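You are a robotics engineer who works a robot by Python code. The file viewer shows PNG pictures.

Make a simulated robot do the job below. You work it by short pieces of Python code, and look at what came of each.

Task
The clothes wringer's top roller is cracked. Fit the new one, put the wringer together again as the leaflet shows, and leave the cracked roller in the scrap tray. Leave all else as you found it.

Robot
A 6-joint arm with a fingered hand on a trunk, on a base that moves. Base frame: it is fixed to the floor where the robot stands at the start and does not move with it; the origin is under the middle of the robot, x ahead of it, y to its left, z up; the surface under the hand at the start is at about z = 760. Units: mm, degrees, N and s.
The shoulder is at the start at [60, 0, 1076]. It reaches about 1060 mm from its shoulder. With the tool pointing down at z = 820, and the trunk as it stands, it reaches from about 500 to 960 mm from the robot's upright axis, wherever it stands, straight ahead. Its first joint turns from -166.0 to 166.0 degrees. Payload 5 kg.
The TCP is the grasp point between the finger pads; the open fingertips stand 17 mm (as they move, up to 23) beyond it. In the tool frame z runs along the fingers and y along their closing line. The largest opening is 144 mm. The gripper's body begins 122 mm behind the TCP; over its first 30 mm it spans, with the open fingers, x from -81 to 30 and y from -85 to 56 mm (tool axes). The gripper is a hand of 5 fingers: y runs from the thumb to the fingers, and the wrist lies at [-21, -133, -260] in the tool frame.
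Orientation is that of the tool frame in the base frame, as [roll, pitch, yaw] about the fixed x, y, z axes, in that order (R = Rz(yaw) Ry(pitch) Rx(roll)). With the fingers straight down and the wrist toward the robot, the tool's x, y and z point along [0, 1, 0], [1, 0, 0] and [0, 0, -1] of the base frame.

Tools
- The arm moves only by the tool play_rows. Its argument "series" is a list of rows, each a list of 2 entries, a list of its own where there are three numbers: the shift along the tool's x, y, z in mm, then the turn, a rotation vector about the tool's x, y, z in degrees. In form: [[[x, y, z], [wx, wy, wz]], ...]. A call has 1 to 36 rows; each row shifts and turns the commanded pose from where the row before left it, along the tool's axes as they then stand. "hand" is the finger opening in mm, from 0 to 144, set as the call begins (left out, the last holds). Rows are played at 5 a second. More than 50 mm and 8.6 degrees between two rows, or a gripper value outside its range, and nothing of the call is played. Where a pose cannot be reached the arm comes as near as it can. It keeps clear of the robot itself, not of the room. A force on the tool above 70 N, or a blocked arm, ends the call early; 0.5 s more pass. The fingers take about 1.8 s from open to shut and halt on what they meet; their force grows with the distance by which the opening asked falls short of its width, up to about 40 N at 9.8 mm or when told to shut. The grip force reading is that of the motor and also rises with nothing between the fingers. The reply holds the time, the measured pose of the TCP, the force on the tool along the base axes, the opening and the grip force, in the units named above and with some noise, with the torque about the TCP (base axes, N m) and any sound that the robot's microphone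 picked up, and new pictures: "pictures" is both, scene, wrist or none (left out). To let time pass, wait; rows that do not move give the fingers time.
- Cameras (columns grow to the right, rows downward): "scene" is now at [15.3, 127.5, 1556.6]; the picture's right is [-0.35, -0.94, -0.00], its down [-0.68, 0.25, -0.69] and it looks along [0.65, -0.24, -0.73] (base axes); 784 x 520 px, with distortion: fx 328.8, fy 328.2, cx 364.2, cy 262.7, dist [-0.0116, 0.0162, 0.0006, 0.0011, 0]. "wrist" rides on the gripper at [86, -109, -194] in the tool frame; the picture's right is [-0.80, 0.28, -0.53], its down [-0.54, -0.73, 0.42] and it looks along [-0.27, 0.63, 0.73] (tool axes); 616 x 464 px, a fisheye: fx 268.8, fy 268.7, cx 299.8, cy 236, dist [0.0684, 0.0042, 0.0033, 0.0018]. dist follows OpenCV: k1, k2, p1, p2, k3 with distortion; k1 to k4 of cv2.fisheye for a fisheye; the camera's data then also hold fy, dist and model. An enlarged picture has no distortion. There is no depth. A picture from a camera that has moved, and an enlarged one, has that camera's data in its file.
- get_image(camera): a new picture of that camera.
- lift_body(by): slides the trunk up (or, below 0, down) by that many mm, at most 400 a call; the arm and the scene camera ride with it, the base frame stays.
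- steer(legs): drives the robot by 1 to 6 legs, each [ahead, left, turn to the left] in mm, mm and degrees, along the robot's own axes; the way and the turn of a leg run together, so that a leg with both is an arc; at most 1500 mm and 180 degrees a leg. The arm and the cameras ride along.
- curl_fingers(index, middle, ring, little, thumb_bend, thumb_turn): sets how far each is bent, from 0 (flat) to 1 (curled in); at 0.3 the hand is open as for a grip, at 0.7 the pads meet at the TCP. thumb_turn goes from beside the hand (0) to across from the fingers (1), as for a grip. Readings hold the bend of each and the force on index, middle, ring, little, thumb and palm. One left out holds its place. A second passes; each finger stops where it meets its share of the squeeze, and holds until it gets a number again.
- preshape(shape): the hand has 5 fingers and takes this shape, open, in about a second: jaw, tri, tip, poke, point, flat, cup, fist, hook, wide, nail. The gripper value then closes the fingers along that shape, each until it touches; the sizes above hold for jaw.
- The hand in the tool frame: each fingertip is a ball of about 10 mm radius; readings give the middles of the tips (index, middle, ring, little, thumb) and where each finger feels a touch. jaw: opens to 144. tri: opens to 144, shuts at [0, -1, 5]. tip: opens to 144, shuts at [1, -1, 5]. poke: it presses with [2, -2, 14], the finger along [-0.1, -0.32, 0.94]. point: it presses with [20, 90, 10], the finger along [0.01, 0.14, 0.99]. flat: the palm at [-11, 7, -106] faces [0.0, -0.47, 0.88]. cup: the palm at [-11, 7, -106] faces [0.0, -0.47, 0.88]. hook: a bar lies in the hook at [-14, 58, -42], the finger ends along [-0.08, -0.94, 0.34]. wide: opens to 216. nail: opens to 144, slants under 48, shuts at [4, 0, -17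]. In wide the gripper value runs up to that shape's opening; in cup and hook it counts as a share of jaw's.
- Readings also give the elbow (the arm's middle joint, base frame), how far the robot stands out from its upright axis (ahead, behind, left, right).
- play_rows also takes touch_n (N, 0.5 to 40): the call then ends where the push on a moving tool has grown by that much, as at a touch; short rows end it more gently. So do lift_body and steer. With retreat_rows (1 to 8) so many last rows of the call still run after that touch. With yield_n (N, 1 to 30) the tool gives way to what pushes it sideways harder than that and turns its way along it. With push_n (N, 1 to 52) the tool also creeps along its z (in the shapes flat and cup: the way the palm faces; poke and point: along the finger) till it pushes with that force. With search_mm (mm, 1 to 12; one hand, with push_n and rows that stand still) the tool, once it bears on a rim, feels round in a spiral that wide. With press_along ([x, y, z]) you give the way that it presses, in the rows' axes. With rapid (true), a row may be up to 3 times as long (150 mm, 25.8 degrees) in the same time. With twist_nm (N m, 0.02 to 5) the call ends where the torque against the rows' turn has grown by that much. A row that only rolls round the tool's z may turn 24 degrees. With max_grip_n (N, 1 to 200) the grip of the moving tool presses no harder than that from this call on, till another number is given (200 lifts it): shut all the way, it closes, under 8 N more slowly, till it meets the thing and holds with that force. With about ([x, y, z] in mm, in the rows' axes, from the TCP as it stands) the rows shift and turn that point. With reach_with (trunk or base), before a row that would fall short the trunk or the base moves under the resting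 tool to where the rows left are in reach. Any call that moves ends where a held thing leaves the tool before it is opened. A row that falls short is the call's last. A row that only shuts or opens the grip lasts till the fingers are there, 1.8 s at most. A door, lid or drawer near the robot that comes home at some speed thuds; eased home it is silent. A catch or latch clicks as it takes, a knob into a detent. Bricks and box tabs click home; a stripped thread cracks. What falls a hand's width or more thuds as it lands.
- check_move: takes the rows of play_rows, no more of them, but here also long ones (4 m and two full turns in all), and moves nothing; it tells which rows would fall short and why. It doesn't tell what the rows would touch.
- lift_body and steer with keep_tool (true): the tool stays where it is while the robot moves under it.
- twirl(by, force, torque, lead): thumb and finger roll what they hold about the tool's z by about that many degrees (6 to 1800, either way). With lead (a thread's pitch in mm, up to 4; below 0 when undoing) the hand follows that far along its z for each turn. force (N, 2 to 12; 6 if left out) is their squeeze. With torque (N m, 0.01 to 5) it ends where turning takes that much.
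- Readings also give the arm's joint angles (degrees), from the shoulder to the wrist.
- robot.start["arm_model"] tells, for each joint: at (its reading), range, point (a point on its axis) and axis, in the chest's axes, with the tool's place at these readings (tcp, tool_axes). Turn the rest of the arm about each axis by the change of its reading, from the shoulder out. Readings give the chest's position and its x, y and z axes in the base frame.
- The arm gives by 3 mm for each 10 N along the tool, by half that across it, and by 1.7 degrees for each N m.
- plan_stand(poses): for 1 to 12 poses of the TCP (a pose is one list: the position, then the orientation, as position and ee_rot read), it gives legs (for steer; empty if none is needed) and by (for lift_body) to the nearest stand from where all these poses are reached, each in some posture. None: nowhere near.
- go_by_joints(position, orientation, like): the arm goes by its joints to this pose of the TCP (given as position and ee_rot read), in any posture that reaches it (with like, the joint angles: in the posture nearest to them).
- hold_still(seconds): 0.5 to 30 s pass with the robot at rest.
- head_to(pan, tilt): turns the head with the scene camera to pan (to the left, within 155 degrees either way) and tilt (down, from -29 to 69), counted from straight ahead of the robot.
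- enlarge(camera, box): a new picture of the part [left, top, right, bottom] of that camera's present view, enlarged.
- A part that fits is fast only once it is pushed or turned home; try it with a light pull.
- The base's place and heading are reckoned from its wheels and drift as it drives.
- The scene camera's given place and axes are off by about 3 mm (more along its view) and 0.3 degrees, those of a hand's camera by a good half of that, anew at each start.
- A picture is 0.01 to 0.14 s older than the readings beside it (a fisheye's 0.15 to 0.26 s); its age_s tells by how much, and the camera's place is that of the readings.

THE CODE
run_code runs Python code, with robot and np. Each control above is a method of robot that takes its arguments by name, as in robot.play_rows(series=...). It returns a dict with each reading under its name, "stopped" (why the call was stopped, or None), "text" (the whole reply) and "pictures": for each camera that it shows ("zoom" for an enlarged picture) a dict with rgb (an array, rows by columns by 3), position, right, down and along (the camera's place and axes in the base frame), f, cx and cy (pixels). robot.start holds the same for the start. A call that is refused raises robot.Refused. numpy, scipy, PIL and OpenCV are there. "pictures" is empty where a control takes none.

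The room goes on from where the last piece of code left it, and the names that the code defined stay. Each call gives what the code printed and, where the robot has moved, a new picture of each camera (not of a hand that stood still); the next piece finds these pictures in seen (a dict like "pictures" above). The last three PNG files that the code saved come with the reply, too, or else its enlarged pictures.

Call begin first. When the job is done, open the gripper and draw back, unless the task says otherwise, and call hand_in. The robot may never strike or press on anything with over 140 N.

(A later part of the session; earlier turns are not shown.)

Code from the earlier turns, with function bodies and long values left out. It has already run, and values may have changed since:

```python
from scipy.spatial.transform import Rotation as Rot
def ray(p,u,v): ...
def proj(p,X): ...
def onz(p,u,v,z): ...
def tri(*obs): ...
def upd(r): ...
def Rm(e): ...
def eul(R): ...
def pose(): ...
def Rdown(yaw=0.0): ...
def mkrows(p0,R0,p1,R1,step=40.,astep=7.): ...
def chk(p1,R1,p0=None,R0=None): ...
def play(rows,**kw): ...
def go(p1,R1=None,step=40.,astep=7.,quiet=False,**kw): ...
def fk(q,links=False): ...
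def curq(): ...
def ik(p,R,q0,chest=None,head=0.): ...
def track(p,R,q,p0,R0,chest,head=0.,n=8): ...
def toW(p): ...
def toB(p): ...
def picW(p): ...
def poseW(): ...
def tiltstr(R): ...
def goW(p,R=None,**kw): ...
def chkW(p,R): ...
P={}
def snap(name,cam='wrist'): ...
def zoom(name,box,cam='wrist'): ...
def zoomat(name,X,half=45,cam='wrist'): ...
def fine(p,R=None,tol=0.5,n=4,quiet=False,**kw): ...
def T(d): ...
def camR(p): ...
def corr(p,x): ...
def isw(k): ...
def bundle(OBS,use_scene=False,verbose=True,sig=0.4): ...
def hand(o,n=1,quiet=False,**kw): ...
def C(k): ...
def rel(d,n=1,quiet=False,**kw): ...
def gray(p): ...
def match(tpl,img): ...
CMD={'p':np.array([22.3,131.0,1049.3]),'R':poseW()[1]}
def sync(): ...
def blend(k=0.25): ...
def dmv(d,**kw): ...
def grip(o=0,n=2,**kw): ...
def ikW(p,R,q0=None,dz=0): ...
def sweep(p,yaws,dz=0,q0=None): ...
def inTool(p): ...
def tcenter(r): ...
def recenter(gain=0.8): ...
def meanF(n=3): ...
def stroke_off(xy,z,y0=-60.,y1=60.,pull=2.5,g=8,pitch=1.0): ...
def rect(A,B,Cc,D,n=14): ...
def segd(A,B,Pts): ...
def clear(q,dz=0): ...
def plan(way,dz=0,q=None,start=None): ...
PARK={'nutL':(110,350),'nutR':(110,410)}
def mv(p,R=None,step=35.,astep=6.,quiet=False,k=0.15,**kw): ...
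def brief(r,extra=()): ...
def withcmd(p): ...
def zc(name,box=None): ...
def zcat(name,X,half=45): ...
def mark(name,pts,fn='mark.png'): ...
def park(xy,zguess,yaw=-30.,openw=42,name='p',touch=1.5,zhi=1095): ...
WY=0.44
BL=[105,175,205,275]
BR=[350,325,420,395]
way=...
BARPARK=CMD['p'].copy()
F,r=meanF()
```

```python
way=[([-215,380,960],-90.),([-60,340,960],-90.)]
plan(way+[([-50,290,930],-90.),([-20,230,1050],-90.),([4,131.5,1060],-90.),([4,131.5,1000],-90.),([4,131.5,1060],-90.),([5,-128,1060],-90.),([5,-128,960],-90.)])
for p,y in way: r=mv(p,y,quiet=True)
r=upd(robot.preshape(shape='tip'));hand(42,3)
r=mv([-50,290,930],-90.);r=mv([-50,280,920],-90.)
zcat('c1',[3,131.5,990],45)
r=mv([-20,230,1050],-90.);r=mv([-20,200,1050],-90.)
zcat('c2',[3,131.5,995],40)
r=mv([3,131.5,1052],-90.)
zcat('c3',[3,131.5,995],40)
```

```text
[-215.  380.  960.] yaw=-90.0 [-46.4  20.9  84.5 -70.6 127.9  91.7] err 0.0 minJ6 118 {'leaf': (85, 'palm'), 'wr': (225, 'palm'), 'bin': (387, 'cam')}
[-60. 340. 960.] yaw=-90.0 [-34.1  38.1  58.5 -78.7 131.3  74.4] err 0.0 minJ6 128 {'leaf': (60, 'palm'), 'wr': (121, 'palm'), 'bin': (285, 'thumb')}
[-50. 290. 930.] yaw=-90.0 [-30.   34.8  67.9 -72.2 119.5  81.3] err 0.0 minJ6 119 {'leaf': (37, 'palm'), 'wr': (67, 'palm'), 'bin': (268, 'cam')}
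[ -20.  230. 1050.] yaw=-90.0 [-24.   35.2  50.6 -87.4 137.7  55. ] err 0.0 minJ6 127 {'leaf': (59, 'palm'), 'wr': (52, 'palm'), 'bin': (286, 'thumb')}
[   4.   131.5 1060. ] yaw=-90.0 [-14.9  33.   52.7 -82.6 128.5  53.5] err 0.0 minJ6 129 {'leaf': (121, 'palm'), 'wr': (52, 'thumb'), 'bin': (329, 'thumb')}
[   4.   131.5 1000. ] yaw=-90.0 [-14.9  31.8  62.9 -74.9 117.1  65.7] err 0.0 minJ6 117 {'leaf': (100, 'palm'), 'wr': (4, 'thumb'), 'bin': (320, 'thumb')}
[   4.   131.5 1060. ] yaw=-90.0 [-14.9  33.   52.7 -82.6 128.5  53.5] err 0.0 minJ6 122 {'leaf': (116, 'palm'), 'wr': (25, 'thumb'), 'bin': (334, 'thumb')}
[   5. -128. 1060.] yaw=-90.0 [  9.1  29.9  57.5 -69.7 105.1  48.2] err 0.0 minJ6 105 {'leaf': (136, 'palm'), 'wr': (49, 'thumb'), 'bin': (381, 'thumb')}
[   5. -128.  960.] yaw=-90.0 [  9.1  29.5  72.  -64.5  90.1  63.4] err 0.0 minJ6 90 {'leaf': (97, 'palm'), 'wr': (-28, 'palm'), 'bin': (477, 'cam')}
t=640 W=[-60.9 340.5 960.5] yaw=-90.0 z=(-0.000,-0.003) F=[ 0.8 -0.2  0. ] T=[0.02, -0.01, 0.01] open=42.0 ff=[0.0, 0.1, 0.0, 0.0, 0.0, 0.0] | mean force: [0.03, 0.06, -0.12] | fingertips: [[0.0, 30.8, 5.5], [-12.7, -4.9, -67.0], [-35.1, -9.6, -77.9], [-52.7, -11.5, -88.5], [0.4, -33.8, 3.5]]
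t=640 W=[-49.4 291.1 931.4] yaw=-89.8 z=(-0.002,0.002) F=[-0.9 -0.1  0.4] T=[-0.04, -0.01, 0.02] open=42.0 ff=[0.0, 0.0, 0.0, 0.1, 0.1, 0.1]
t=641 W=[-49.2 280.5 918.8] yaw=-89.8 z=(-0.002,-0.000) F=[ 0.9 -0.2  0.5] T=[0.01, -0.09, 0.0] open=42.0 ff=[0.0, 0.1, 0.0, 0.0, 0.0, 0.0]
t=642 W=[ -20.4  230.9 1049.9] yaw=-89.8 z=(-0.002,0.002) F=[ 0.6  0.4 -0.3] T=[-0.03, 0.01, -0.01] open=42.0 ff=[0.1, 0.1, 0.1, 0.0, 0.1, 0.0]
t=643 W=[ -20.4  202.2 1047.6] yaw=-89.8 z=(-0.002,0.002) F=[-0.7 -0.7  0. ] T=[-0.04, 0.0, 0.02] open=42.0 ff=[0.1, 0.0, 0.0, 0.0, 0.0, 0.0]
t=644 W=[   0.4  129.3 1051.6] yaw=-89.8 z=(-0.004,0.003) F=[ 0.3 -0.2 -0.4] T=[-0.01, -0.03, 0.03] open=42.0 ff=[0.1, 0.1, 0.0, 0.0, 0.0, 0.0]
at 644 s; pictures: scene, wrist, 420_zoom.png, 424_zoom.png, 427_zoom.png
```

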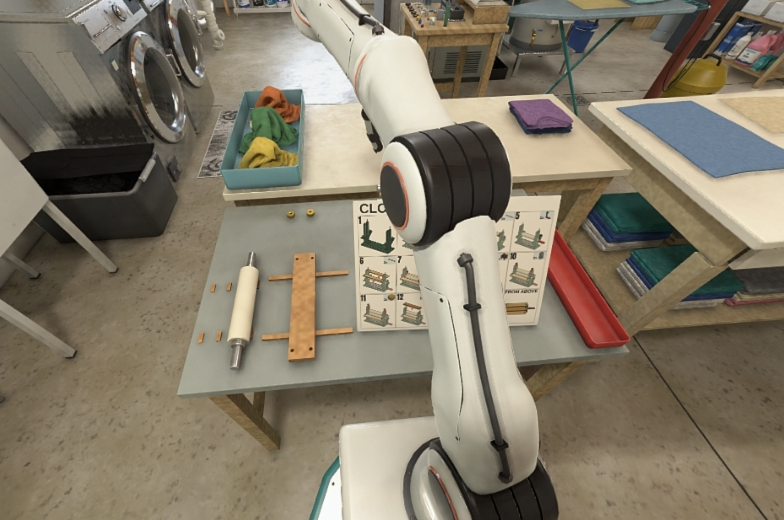

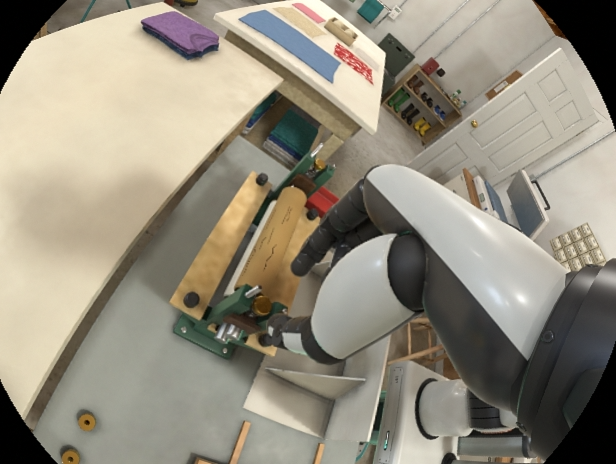

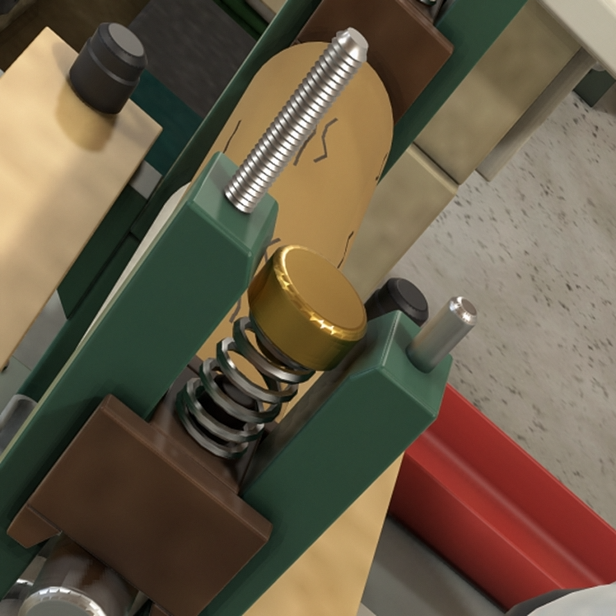

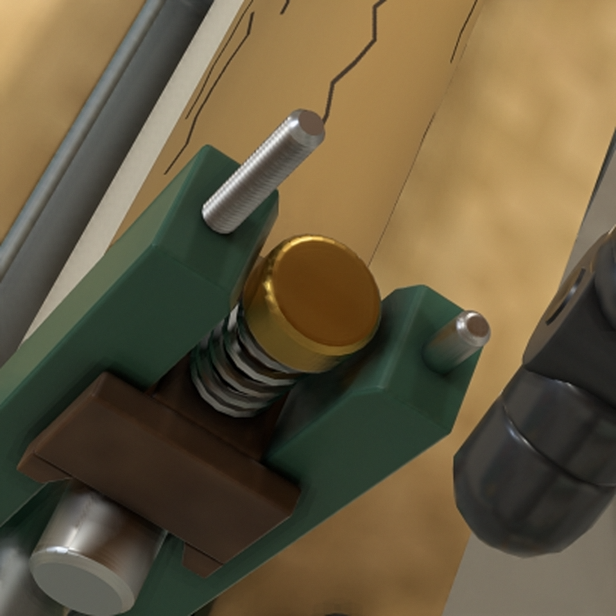

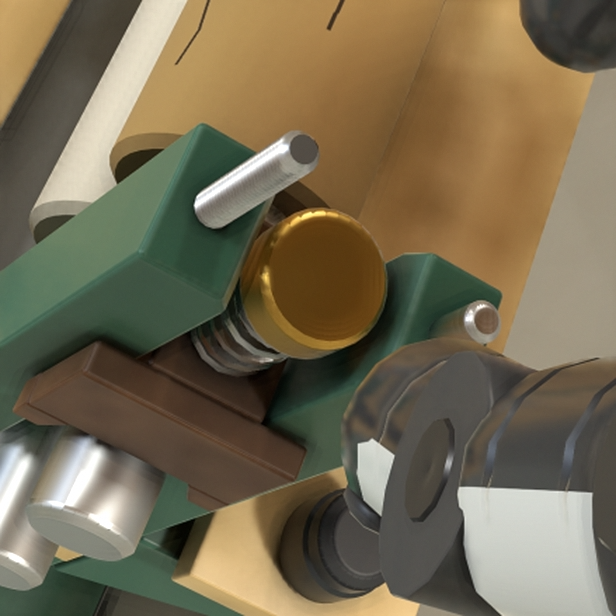

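```python
O2={'cap':dict(c1=(322,291),c2=(325,290),c3=(328,277)),
'stud':dict(c1=(356,43),c2=(310,124),c3=(304,148)),
'pin':dict(c1=(464,308),c2=(476,327),c3=(486,320)),
'blkR':dict(c1=(110,396),c2=(105,372),c3=(98,342)),
'blkF':dict(c1=(273,530),c2=(301,490),c3=(307,448)),
'postRO':dict(c1=(191,203),c2=(152,245),c3=(140,252)),
'postRI':dict(c1=(222,151),c2=(206,144),c3=(201,123)),
'blkBotR':dict(c1=(8,530),c2=(17,468),c3=(14,408)),
}
for n,d in O2.items(): print(n,*T(d))
for k in ('c1','c2','c3'): print(k,P[k]['position'],P[k]['f'])
def onl(p,u,v,l):
    o,d=ray(p,u,v);return o+d*(l-o[1])/d[1]
def ona(p,u,v,a):
    o,d=ray(p,u,v);return o+d*(a-o[0])/d[0]
for n,uv in dict(capL=(275,254),capR=(367,326),capbotL=(249,300),sprbotL=(178,420),sprbotR=(245,455),sprtopL=(236,325),sprtopR=(312,378),peg=(225,385)).items(): print(n,onl(P['c1'],*uv,131.5))
print(onz(P['c3'],271,277,1001),onz(P['c3'],386,282,1001),onz(P['c3'],322,209,1001))
print('slot',onz(P['c3'],222,293,1002),onz(P['c3'],271,168,1002),onz(P['c3'],430,253,1002),onz(P['c3'],502,293,1002))
```

```text
cap [  3.9 130.8 998.8] [1.5 1.7 2.6]
stud [  23.8  131.  1029.8] [1.6 1.5 2.7]
pin [ -16.   130.8 1012.1] [1.3 1.7 2.6]
blkR [ 22.3 143.2 965.7] [1.8 1.6 2.9]
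blkF [-15.3 142.2 965. ] [1.9 1.5 2.9]
postRO [  30.3  141.7 1000.1] [1.9 1.4 2.8]
postRI [  30.6  121.1 1000.7] [2.  1.4 2.9]
blkBotR [ 22.5 147.8 932.9] [1.6 1.4 2.8]
c1 [  35.6  389.1 1113.8] 1515.2
c2 [  65.4  309.3 1243.6] 2021.7
c3 [  88.2  240.1 1246. ] 1883.5
capL [ 12.3 131.5 998.5]
capR [ -7.1 131.5 999.7]
capbotL [ 10.9 131.5 989.7]
sprbotL [  7.4 131.5 963.8]
sprbotR [ -6.1 131.5 967.1]
sprtopL [ 10.  131.5 984.8]
sprtopR [ -6.  131.5 986.6]
peg [  4.9 131.5 975. ]
[  14.8  137.5 1001. ] [  -1.4  129.7 1001. ] [  11.9  124.9 1001. ]
slot [  20.6  143.3 1002. ] [  21.6  123.9 1002. ] [  -5.8  122.8 1002. ] [ -18.8  122.6 1002. ]
at 644 s; pictures: none, as the robot has not moved
```

```python
def settle(n=4,amp=1.0):
    es=[];rs=[];p=CMD['p'].copy();R=CMD.get('Rt',CMD['R'])
    for i in range(n):
        mv(p+[0,0,amp*((i+1)%2)],R,quiet=True,k=0);pm,Rm_=poseW();es.append(pm-CMD['p']);rs.append(Rot.from_matrix(CMD['R'].T@Rm_).as_rotvec())
    e=np.mean(es,0);CMD['p']=CMD['p']+e;rv=np.mean(rs,0);CMD['R']=CMD['R']@Rot.from_rotvec(rv).as_matrix()
    mv(p,R,quiet=True,k=0);print('  settle',e,np.degrees(rv).round(2).tolist())
CL=np.array([3.2,131.4]);CR=np.array([5.0,-127.8])
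YW=-90+WY
mv([*CL,1045],YW);settle()
r=mv([*CL,1000.5],YW,step=5,touch_n=3,k=0)
z=zc('c4');print(proj(z,[*CL,1000.5]),proj(z,[*(CL+[20,0]),1030.5]))
```

```text
t=645 W=[   0.4  130.6 1046.7] yaw=-89.9 z=(-0.002,-0.000) F=[0.2 0.1 0.2] T=[0.01, -0.03, 0.02] open=42.0 ff=[0.0, 0.0, 0.1, 0.1, 0.1, 0.1]
  settle [-0.7  0.   1.6] [-0.15, 0.02, 0.44]
t=649 W=[  4.5 131.4 998.8] yaw=-89.4 z=(-0.002,-0.002) F=[ 0.2  0.6 -0.3] T=[-0.03, -0.01, -0.02] open=42.0 ff=[0.0, 0.1, 0.1, 0.0, 0.0, 0.1]
[272.7 311. ] [269.7 174.5]
at 649 s; pictures: scene, wrist, 436_zoom.png
```

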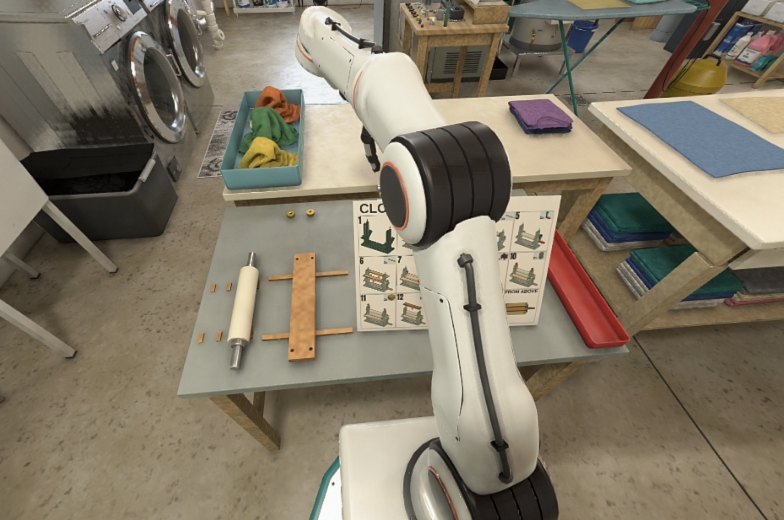

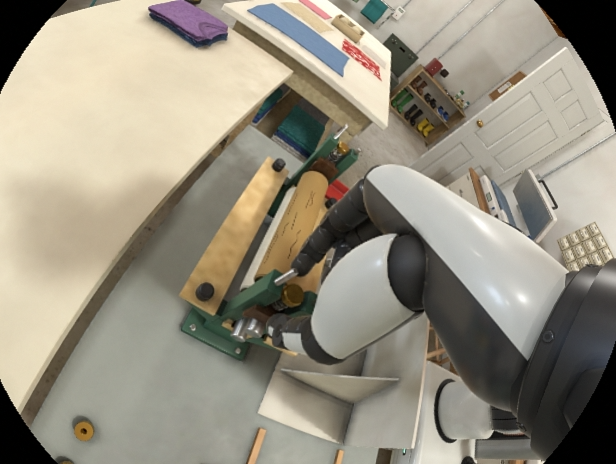

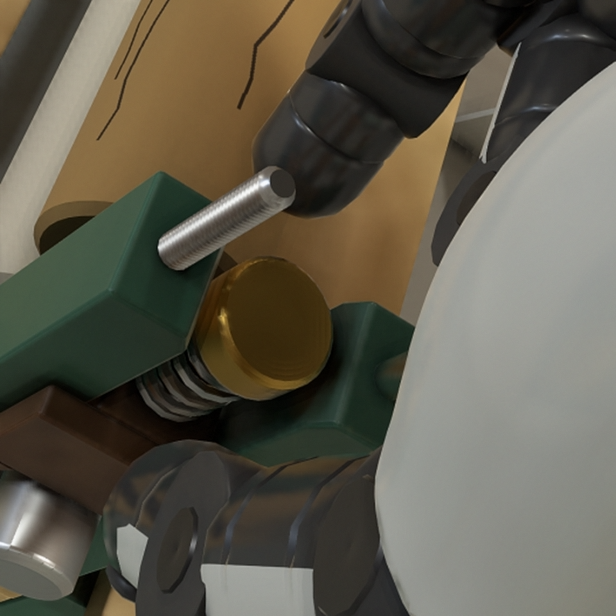

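```python
X=onz(P['c4'],279,320,1000.5);X2=onz(P['c4'],281,184,1030.5)-[20,0,0];print(X,X2)
CMD['p'][:2]+=CL-(X[:2]+X2[:2])/2
r=mv([*CL,1001],YW,k=0)
z=zc('c5');print(proj(z,[*CL,1000.5]))
r=grip(0,max_grip_n=5)
zc('c6')
```

```text
[   1.8  132.1 1000.5] [   1.3  131.7 1030.5]
t=650 W=[  2.5 130.4 998.3] yaw=-89.4 z=(0.000,-0.002) F=[-0.6 -0.3 -0.2] T=[0.01, -0.03, 0.0] open=42.0 ff=[0.1, 0.1, 0.0, 0.0, 0.0, 0.0]
[270.9 311.9]
t=652 W=[  2.6 130.5 998.4] yaw=-89.4 z=(0.000,-0.002) F=[-0.1  0.5 -0.5] T=[-0.0, 0.01, 0.03] open=17.8 ff=[5.1, 0.0, 0.0, 0.0, 4.9, 0.1] | mean force: [0.17, -0.13, 0.13] | touch: [[-0.2, 10.1, 4.5], None, None, None, [0.2, -10.3, 3.5]]
   tips [0.6, 18.4, 6.0] [0.2, -19.9, 3.7]
at 652 s; pictures: scene, wrist, 439_zoom.png, 441_zoom.png
```

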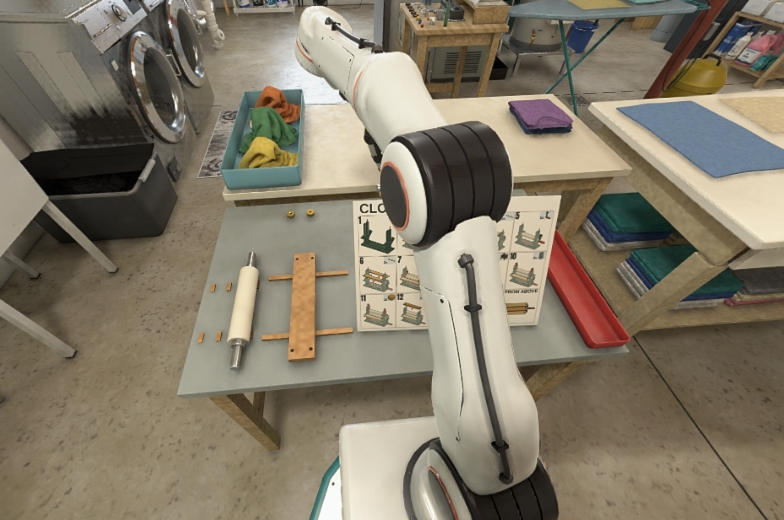

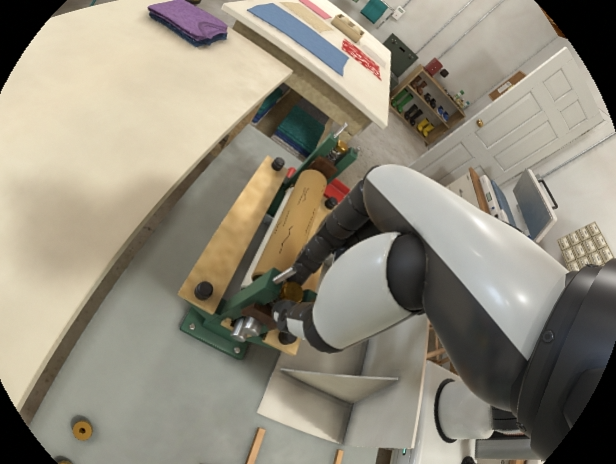

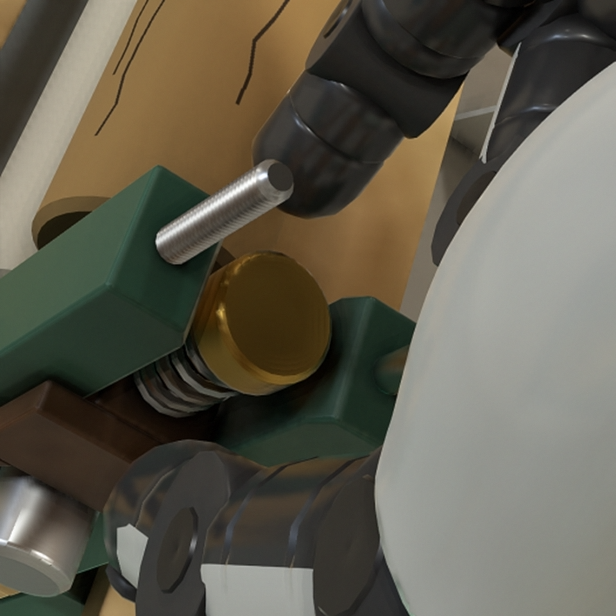

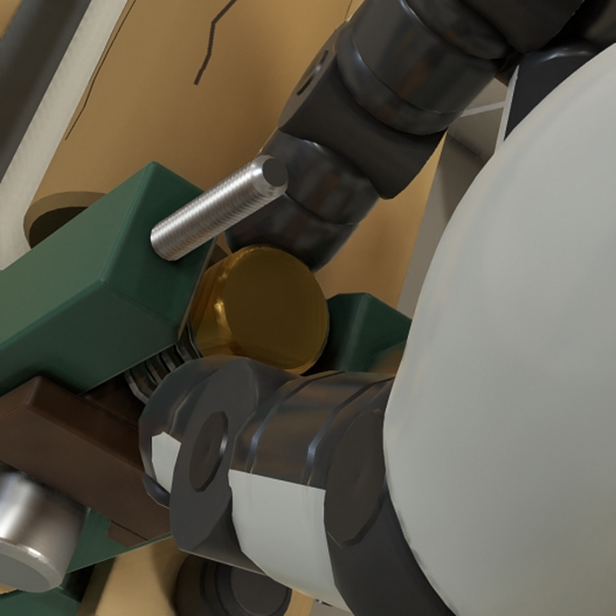

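```python
for i,dz in enumerate((3,4,5,8)):
    r=dmv([0,0,dz],step=3,quiet=True,k=0);F,r=meanF(2);print(CMD['p'],poseW()[0],F,tcenter(r),r['opening'])
zc('c7')
r=mv([*CL,1065],YW,step=12)
zc('c8')
r=mv([20,200,1075],40.)
r=mv([20,200,1075],60.)
zoomat('sc1',[20,200,1070],20,'scene')
```

```text
[   3.2  131.4 1004. ] [   3.4  132.4 1001.8] [-0.3  0.1 -0.6] [-0.6  0.8  4.4] 17.8
[   3.2  131.4 1008. ] [   2.6  131.2 1006.3] [-0.1 -0.1 -0.6] [-0.2  0.7  4.9] 17.8
[   3.2  131.4 1013. ] [   2.6  131.4 1012.4] [-0.1  0.  -0.3] [0.2 0.1 4.8] 17.8
[   3.2  131.4 1021. ] [   2.   131.9 1021. ] [-0.  -0.2 -0.3] [0.  0.9 4.5] 17.8
t=658 W=[   3.   131.8 1065. ] yaw=-89.5 z=(0.000,-0.002) F=[0. 0. 0.] T=[0.01, -0.01, 0.01] open=17.8 ff=[4.9, 0.1, 0.0, 0.1, 4.9, 0.1] | touch: [[-0.1, 11.2, 5.1], None, None, None, [0.1, -10.1, 3.9]]
t=663 W=[  18.1  199.  1076. ] yaw=40.2 z=(0.006,0.003) F=[-0.5 -0.4 -0.5] T=[0.06, -0.03, 0.0] open=17.5 ff=[4.5, 0.1, 0.1, 0.0, 4.5, 0.1] | touch: [[0.4, 9.6, 5.1], None, None, None, [1.1, -9.6, 3.9]]
t=664 W=[  18.8  200.7 1076. ] yaw=60.5 z=(0.007,0.002) F=[ 0.1  0.3 -0.1] T=[-0.04, 0.01, -0.02] open=17.8 ff=[4.6, 0.0, 0.0, 0.0, 4.5, 0.1] | touch: [[0.1, 10.1, 5.6], None, None, None, [1.5, -9.8, 4.4]]
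at 664 s; pictures: scene, wrist, 451_zoom.png, 453_zoom.png, 457_zoom.png
```

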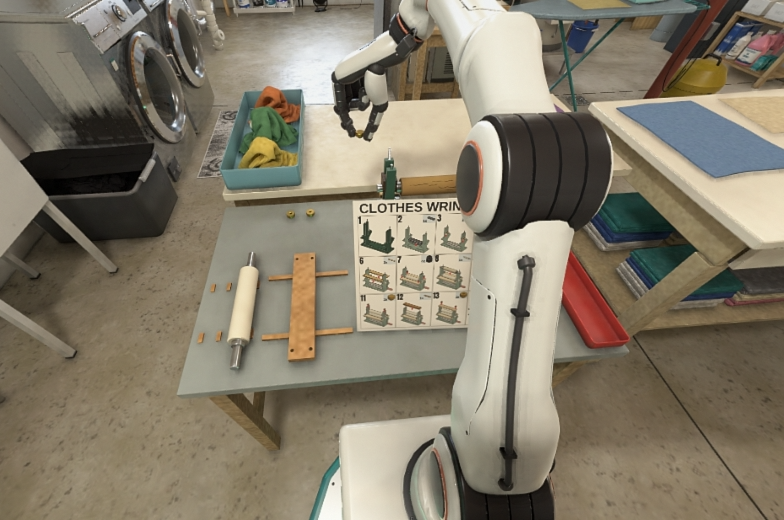

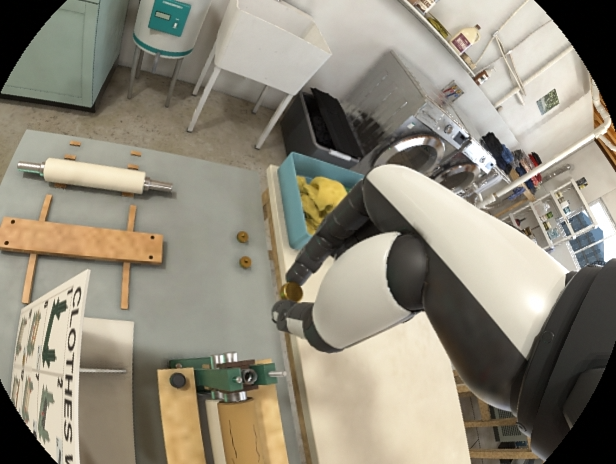

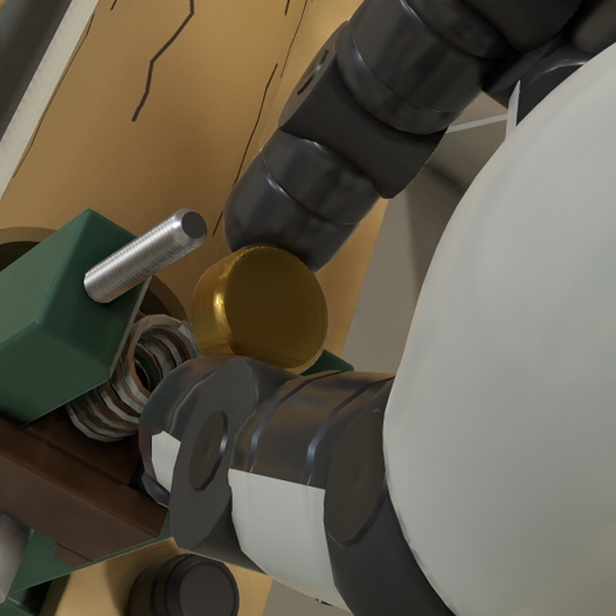

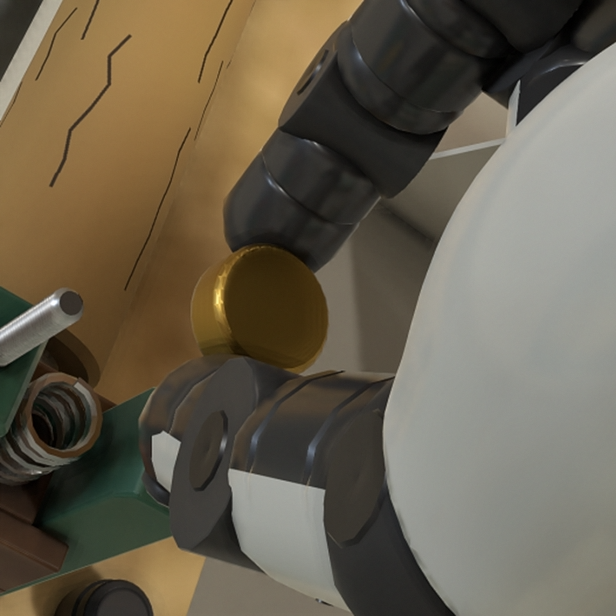

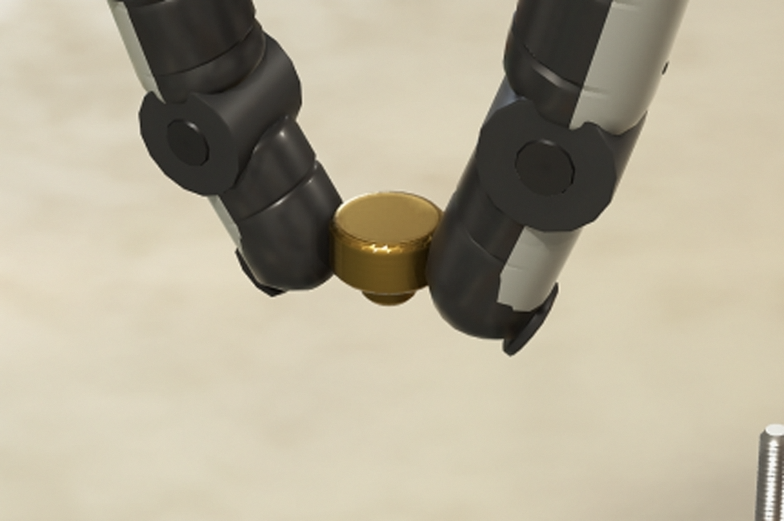

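```python
print(onz(P['b5L'],497,538,767),onz(P['b5L'],565,572,767),onz(P['b5L'],445,615,767),onz(P['b5L'],535,615,767))
way=[([-20,330,1075],0.),([-133,440,1000],0.),([-133,442,800],0.)]
plan(way+[([-133,414,781],0.)])
for p,y in way: r=mv(p,y,quiet=True)
settle()
r=mv([-133,442,790],0.,k=0)
zc('c9',[215,225,355,365])
```

```text
[-124.6  389.   767. ] [-136.2  388.5  767. ] [-124.9  403.3  767. ] [-136.   396.9  767. ]
[ -20.  330. 1075.] yaw=0.0 [-23.5  11.   81.5 -34.6  63.5  12.6] err 0.0 minJ6 59 {'leaf': (111, 'thumb'), 'wr': (63, 'thumb'), 'bin': (321, 'palm')}
[-133.  440. 1000.] yaw=0.0 [-41.2   5.6  98.5 -46.8  59.4  40.1] err 0.0 minJ6 59 {'leaf': (127, 'thumb'), 'wr': (162, 'palm'), 'bin': (325, 'palm')}
[-133.  442.  800.] yaw=0.0 [-41.4  17.9 112.9 -61.2  35.3  74.3] err 0.0 minJ6 35 {'leaf': (130, 'palm'), 'wr': (214, 'palm'), 'bin': (303, 'palm')}
[-133.  414.  781.] yaw=0.0 [-38.8  17.4 116.9 -65.1  31.1  79.2] err 0.0 minJ6 31 {'leaf': (102, 'palm'), 'wr': (186, 'palm'), 'bin': (303, 'palm')}
  settle [-0.9  0.3  1.4] [-0.1, 0.3, -0.3]
t=674 W=[-132.2  439.   789.4] yaw=-0.3 z=(-0.002,-0.005) F=[-0.2 -0.3 -0.5] T=[-0.01, 0.03, -0.01] open=17.8 ff=[4.3, 0.0, 0.0, 0.0, 4.6, 0.0] | touch: [[-0.3, 10.3, 4.8], None, None, None, [1.0, -10.7, 3.7]]
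at 674 s; pictures: scene, wrist, 468_zoom.png
```

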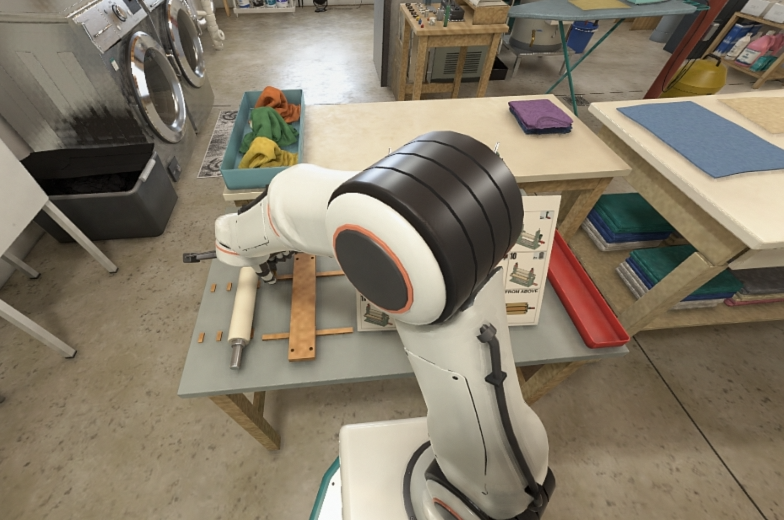

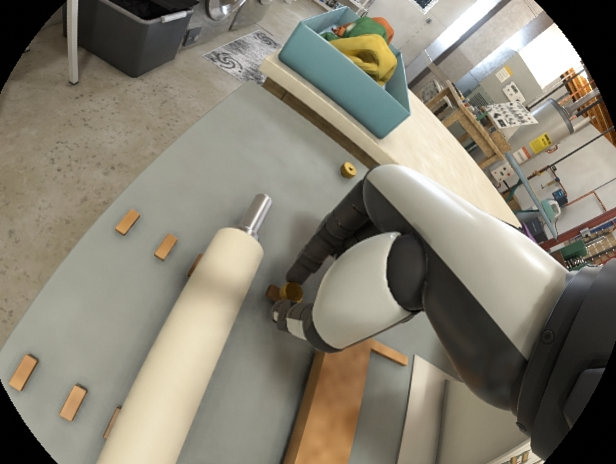

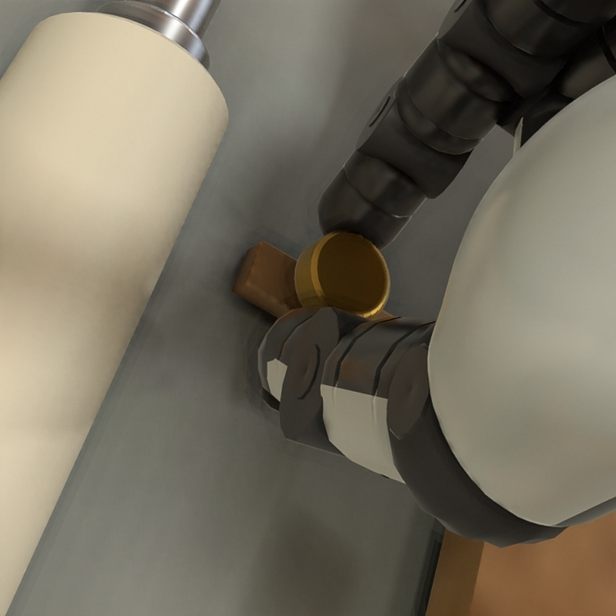

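```python
A=onz(P['c9'],263,241,767);B=onz(P['c9'],243,283,767);Cc=onz(P['c9'],349,273,CMD['p'][2]+1);print(A,B,Cc,CMD['p'])
a_b=(A[0]+B[0])/2
off=Cc[:2]-CMD['p'][:2]
tgt=np.array([a_b,441.5])-off;print(tgt)
r=mv([*tgt,787],0.,k=0)
r=mv([*tgt,775],0.,step=0.8,touch_n=1.5,k=0)
zc('c10')
```

```text
[-124.3  456.1  767. ] [-135.9  456.6  767. ] [-133.3  443.3  791. ] [-133.  442.  790.]
[-129.8  440.2]
t=675 W=[-129.1  439.1  786.9] yaw=-0.3 z=(-0.002,-0.005) F=[ 0.2 -0.4 -1. ] T=[0.01, -0.02, 0.0] open=17.8 ff=[4.5, 0.1, 0.1, 0.0, 4.7, 0.0] | touch: [[0.0, 10.3, 4.3], None, None, None, [1.3, -10.0, 3.9]]
t=677 W=[-130.1  439.7  781.1] yaw=-0.3 z=(-0.002,-0.005) F=[ 0.3 -1.1  0.9] T=[-0.04, -0.07, -0.02] open=17.8 ff=[4.8, 0.0, 0.1, 0.0, 4.9, 0.1] STOP:stopped in row 9: the force on the tool changed by as much as was asked; the commanded pose now lies on the ro | touch: [[-0.7, 9.3, 5.8], None, None, None, [0.8, -10.1, 3.6]]
at 677 s; pictures: scene, wrist, 472_zoom.png
```

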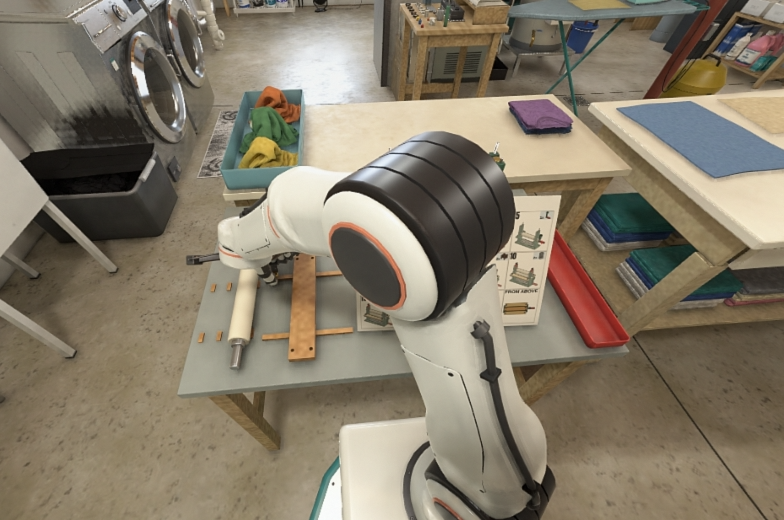

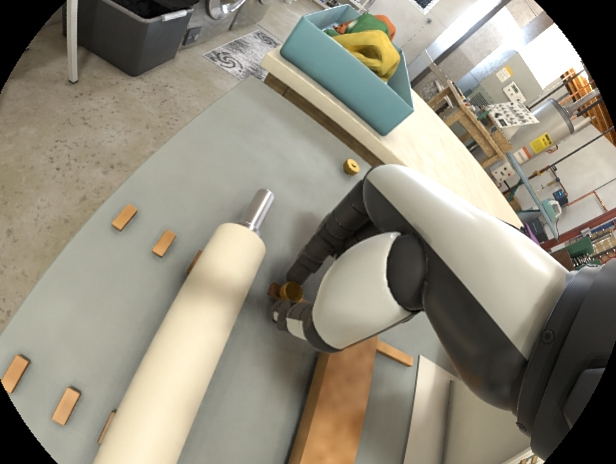

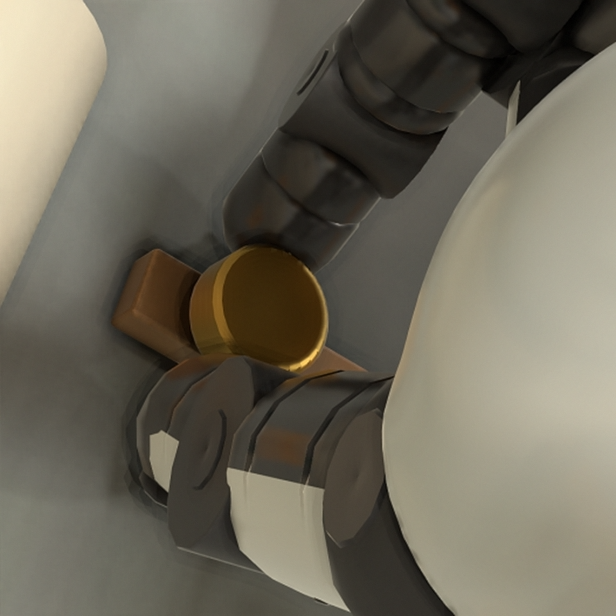

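```python
A=onz(P['c10'],158,249,767);B=onz(P['c10'],131,310,767);Cc=onz(P['c10'],271,306,782);print(A,B,Cc,CMD['p'])
assert abs((A[0]+B[0])/2-Cc[0])<1.6
PARK['capL']=CMD['p'].copy()
hand(24,2,quiet=True);hand(40,2,quiet=True)
zc('c11')
r=mv([*CMD['p'][:2],830],0.,step=10)
way=[([-133,440,1000],0.),([-20,330,1075],-10.),([*CR,1075],YW),([*CR,1045],YW)]
for p,y in way: r=mv(p,y,quiet=True)
settle()
r=mv([*CR,1020],YW,step=8,k=0)
z=zc('d1');print(proj(z,[*CR,1000.5]),proj(z,[*(CR+[20,0]),1030.5]))
```

```text
[-123.   455.8  767. ] [-134.2  456.   767. ] [-129.7  441.1  782. ] [-129.8  440.2  781.1]
t=681 W=[-130.6  439.9  830.5] yaw=-0.3 z=(-0.000,-0.005) F=[-0.  -0.7 -0.1] T=[-0.01, -0.01, -0.04] open=39.1 ff=[0.1, 0.1, 0.0, 0.0, 0.0, 0.1]
  settle [-0.7  0.3  0.8] [-0.3, -0.15, -0.06]
t=692 W=[   5.  -127.9 1018.4] yaw=-89.5 z=(-0.000,0.003) F=[ 0.5 -0.4 -0.5] T=[0.01, 0.01, 0.01] open=39.1 ff=[0.1, 0.1, 0.0, 0.0, 0.0, 0.0]
[208.3 344.2] [197.6 220.7]
at 692 s; pictures: scene, wrist, 476_zoom.png, 488_zoom.png
```

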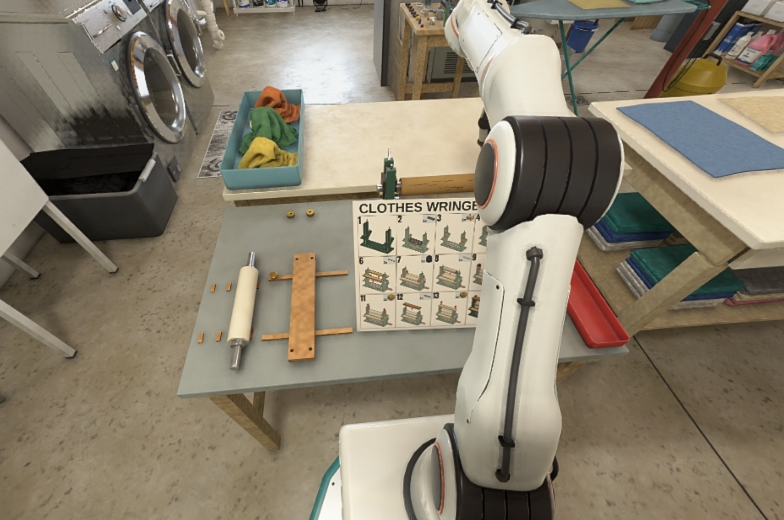

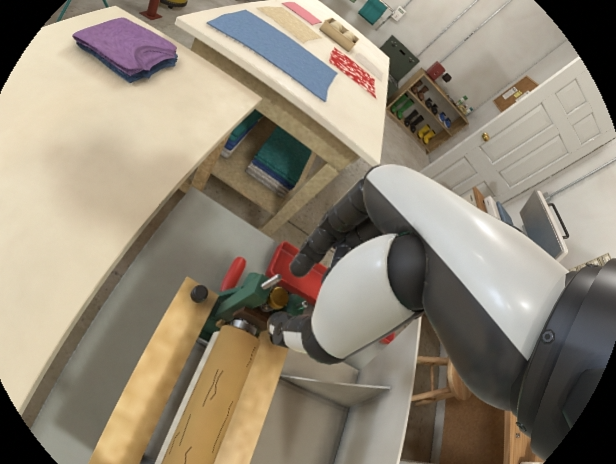

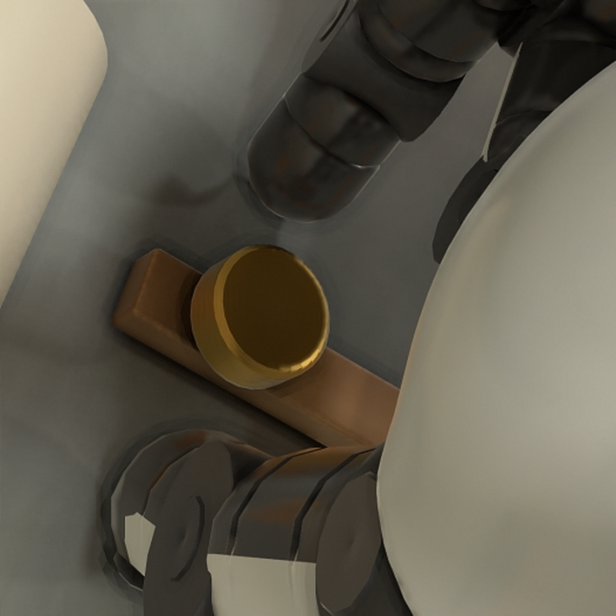

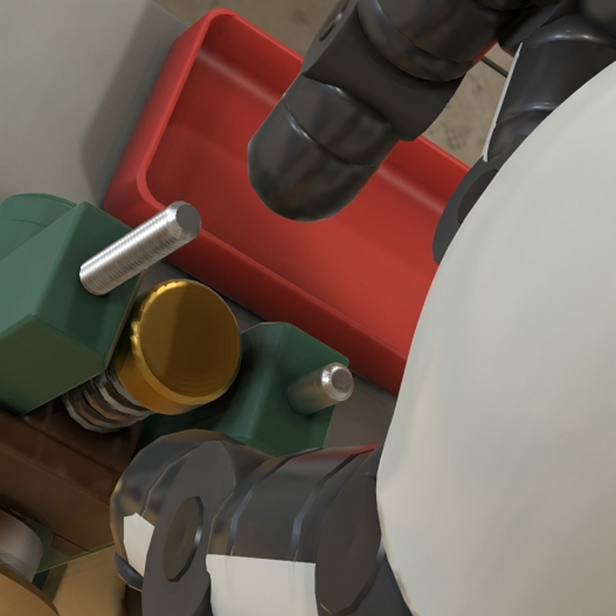

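```python
X=onz(P['d1'],188,338,1000.5);X2=onz(P['d1'],188,218,1030.5);X3=onz(P['d1'],341,382,1013);print(X,X2,X3)
r=mv([*X[:2],1010],YW,k=0)
r=mv([*X[:2],1000.5],YW,step=4,touch_n=3,k=0)
z=zc('d2');print(proj(z,[*X[:2],1000.5]))
```

```text
[   8.6 -126.9 1000.5] [  26.5 -127.4 1030.5] [ -12.8 -127.5 1013. ]
t=692 W=[   8.5 -126.2 1010.5] yaw=-89.5 z=(-0.000,0.003) F=[-0.8 -0.6  1.2] T=[-0.02, 0.02, -0.02] open=39.1 ff=[0.0, 0.0, 0.0, 0.0, 0.1, 0.1]
t=694 W=[   8.  -125.8 1000.8] yaw=-89.5 z=(0.002,0.005) F=[-0.   0.2 -0.2] T=[-0.0, 0.01, 0.02] open=39.1 ff=[0.0, 0.0, 0.0, 0.1, 0.0, 0.0]
[272.7 311. ]
at 693 s; pictures: scene, wrist, 492_zoom.png
```

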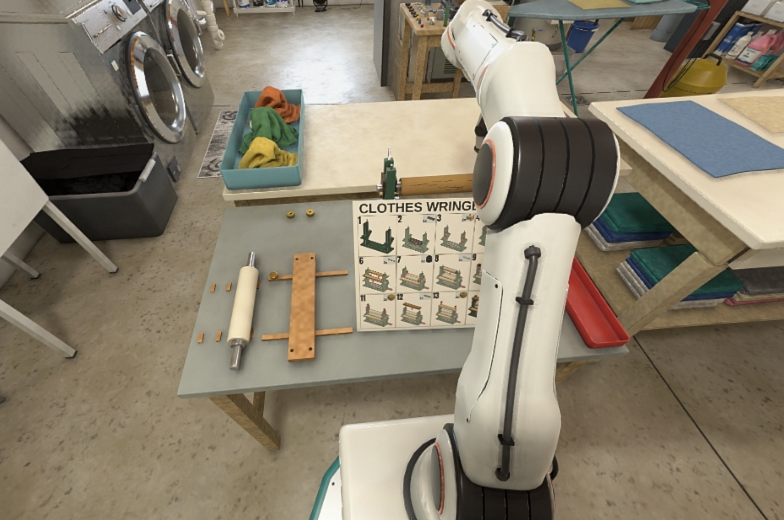

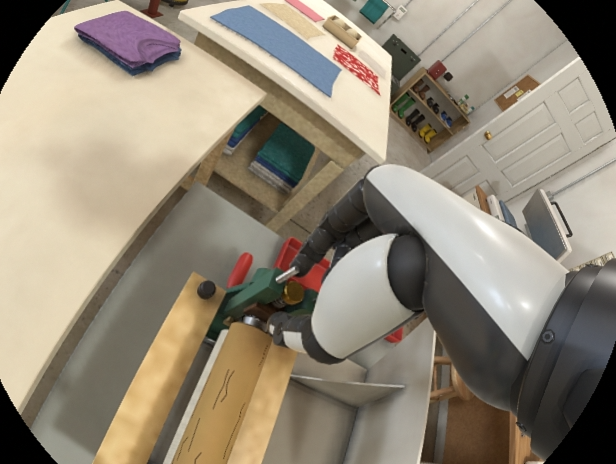

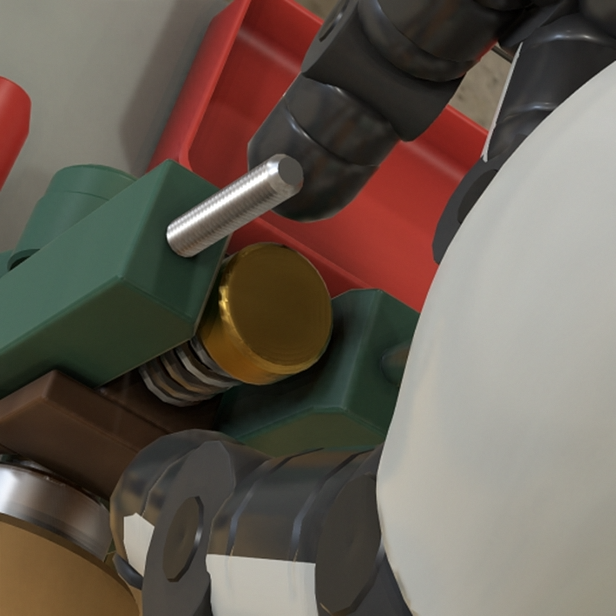

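```python
X=onz(P['d2'],279,305,1000.5);X2=onz(P['d2'],289,173,1030.5);print(X,X2)
CR=np.array([6.3,-127.8])
r=mv([X[0]+0.3,X[1],1000.2],YW,k=0)
r=grip(0,max_grip_n=5);assert tcenter(r) is not None
zc('d3')
for i,dz in enumerate((3,4,5,8)):
    r=dmv([0,0,dz],step=3,quiet=True,k=0);F,r=meanF(2);print(CMD['p'],F,tcenter(r),r['opening'])
zc('d4')
r=mv([*CR,1075],YW,step=12)
way=[([-20,330,1075],-10.),([-133,420,1000],0.),([-130,412,810],0.)]
for p,y in way: r=mv(p,y,quiet=True)
settle()
r=mv([-129.5,412,789],0.,k=0,step=8,touch_n=3)
zc('d5',[215,225,355,365])
```

```text
[   8.  -128.4 1000.5] [  26.2 -128.8 1030.5]
t=694 W=[   8.7 -128.5 1001.6] yaw=-89.5 z=(-0.000,0.005) F=[ 0.8 -0.3  0. ] T=[0.01, 0.01, -0.03] open=39.1 ff=[0.0, 0.1, 0.0, 0.1, 0.0, 0.1]
t=696 W=[   8.5 -128.9 1001.2] yaw=-89.5 z=(-0.000,0.003) F=[-1.2 -0.8  0.3] T=[-0.01, 0.03, -0.01] open=16.6 ff=[5.4, 0.1, 0.1, 0.1, 4.4, 0.0] | mean force: [-0.44, -0.25, -0.02] | touch: [[1.2, 9.1, 6.2], None, None, None, [-1.8, -10.8, 3.6]]
   tips [0.1, 17.0, 6.3] [0.0, -20.0, 4.0]
[   8.3 -128.4 1003.2] [ 0.   0.1 -0.4] [-1.6 -0.8  5. ] 15.7
[   8.3 -128.4 1007.2] [ 0.   0.3 -0.4] [-1.1 -1.3  5.2] 15.7
[   8.3 -128.4 1012.2] [ 0.1  0.2 -0.6] [-1.6 -1.1  5.3] 15.7
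[   8.3 -128.4 1020.2] [-0.1  0.2 -0.5] [-1.2 -1.   5.2] 15.7
t=703 W=[   6.1 -127.2 1072.5] yaw=-89.5 z=(-0.000,0.003) F=[-0.5  0.3  0.6] T=[-0.01, 0.02, 0.01] open=15.7 ff=[3.1, 0.1, 0.1, 0.0, 3.1, 0.0] | touch: [[-1.2, 9.0, 6.0], None, None, None, [-1.7, -11.2, 4.1]]
  settle [1.9 0.7 0.6] [-0.2, -0.0, 0.1]
t=714 W=[-129.5  410.6  789.9] yaw=-0.2 z=(0.003,-0.000) F=[-0.2  0.5 -1.1] T=[-0.0, -0.04, 0.01] open=12.7 ff=[3.1, 0.0, 0.0, 0.0, 2.9, 0.0] | touch: [[-1.7, 8.9, 5.9], None, None, None, [-1.8, -10.8, 4.3]]
at 714 s; pictures: scene, wrist, 496_zoom.png, 505_zoom.png, 516_zoom.png
```

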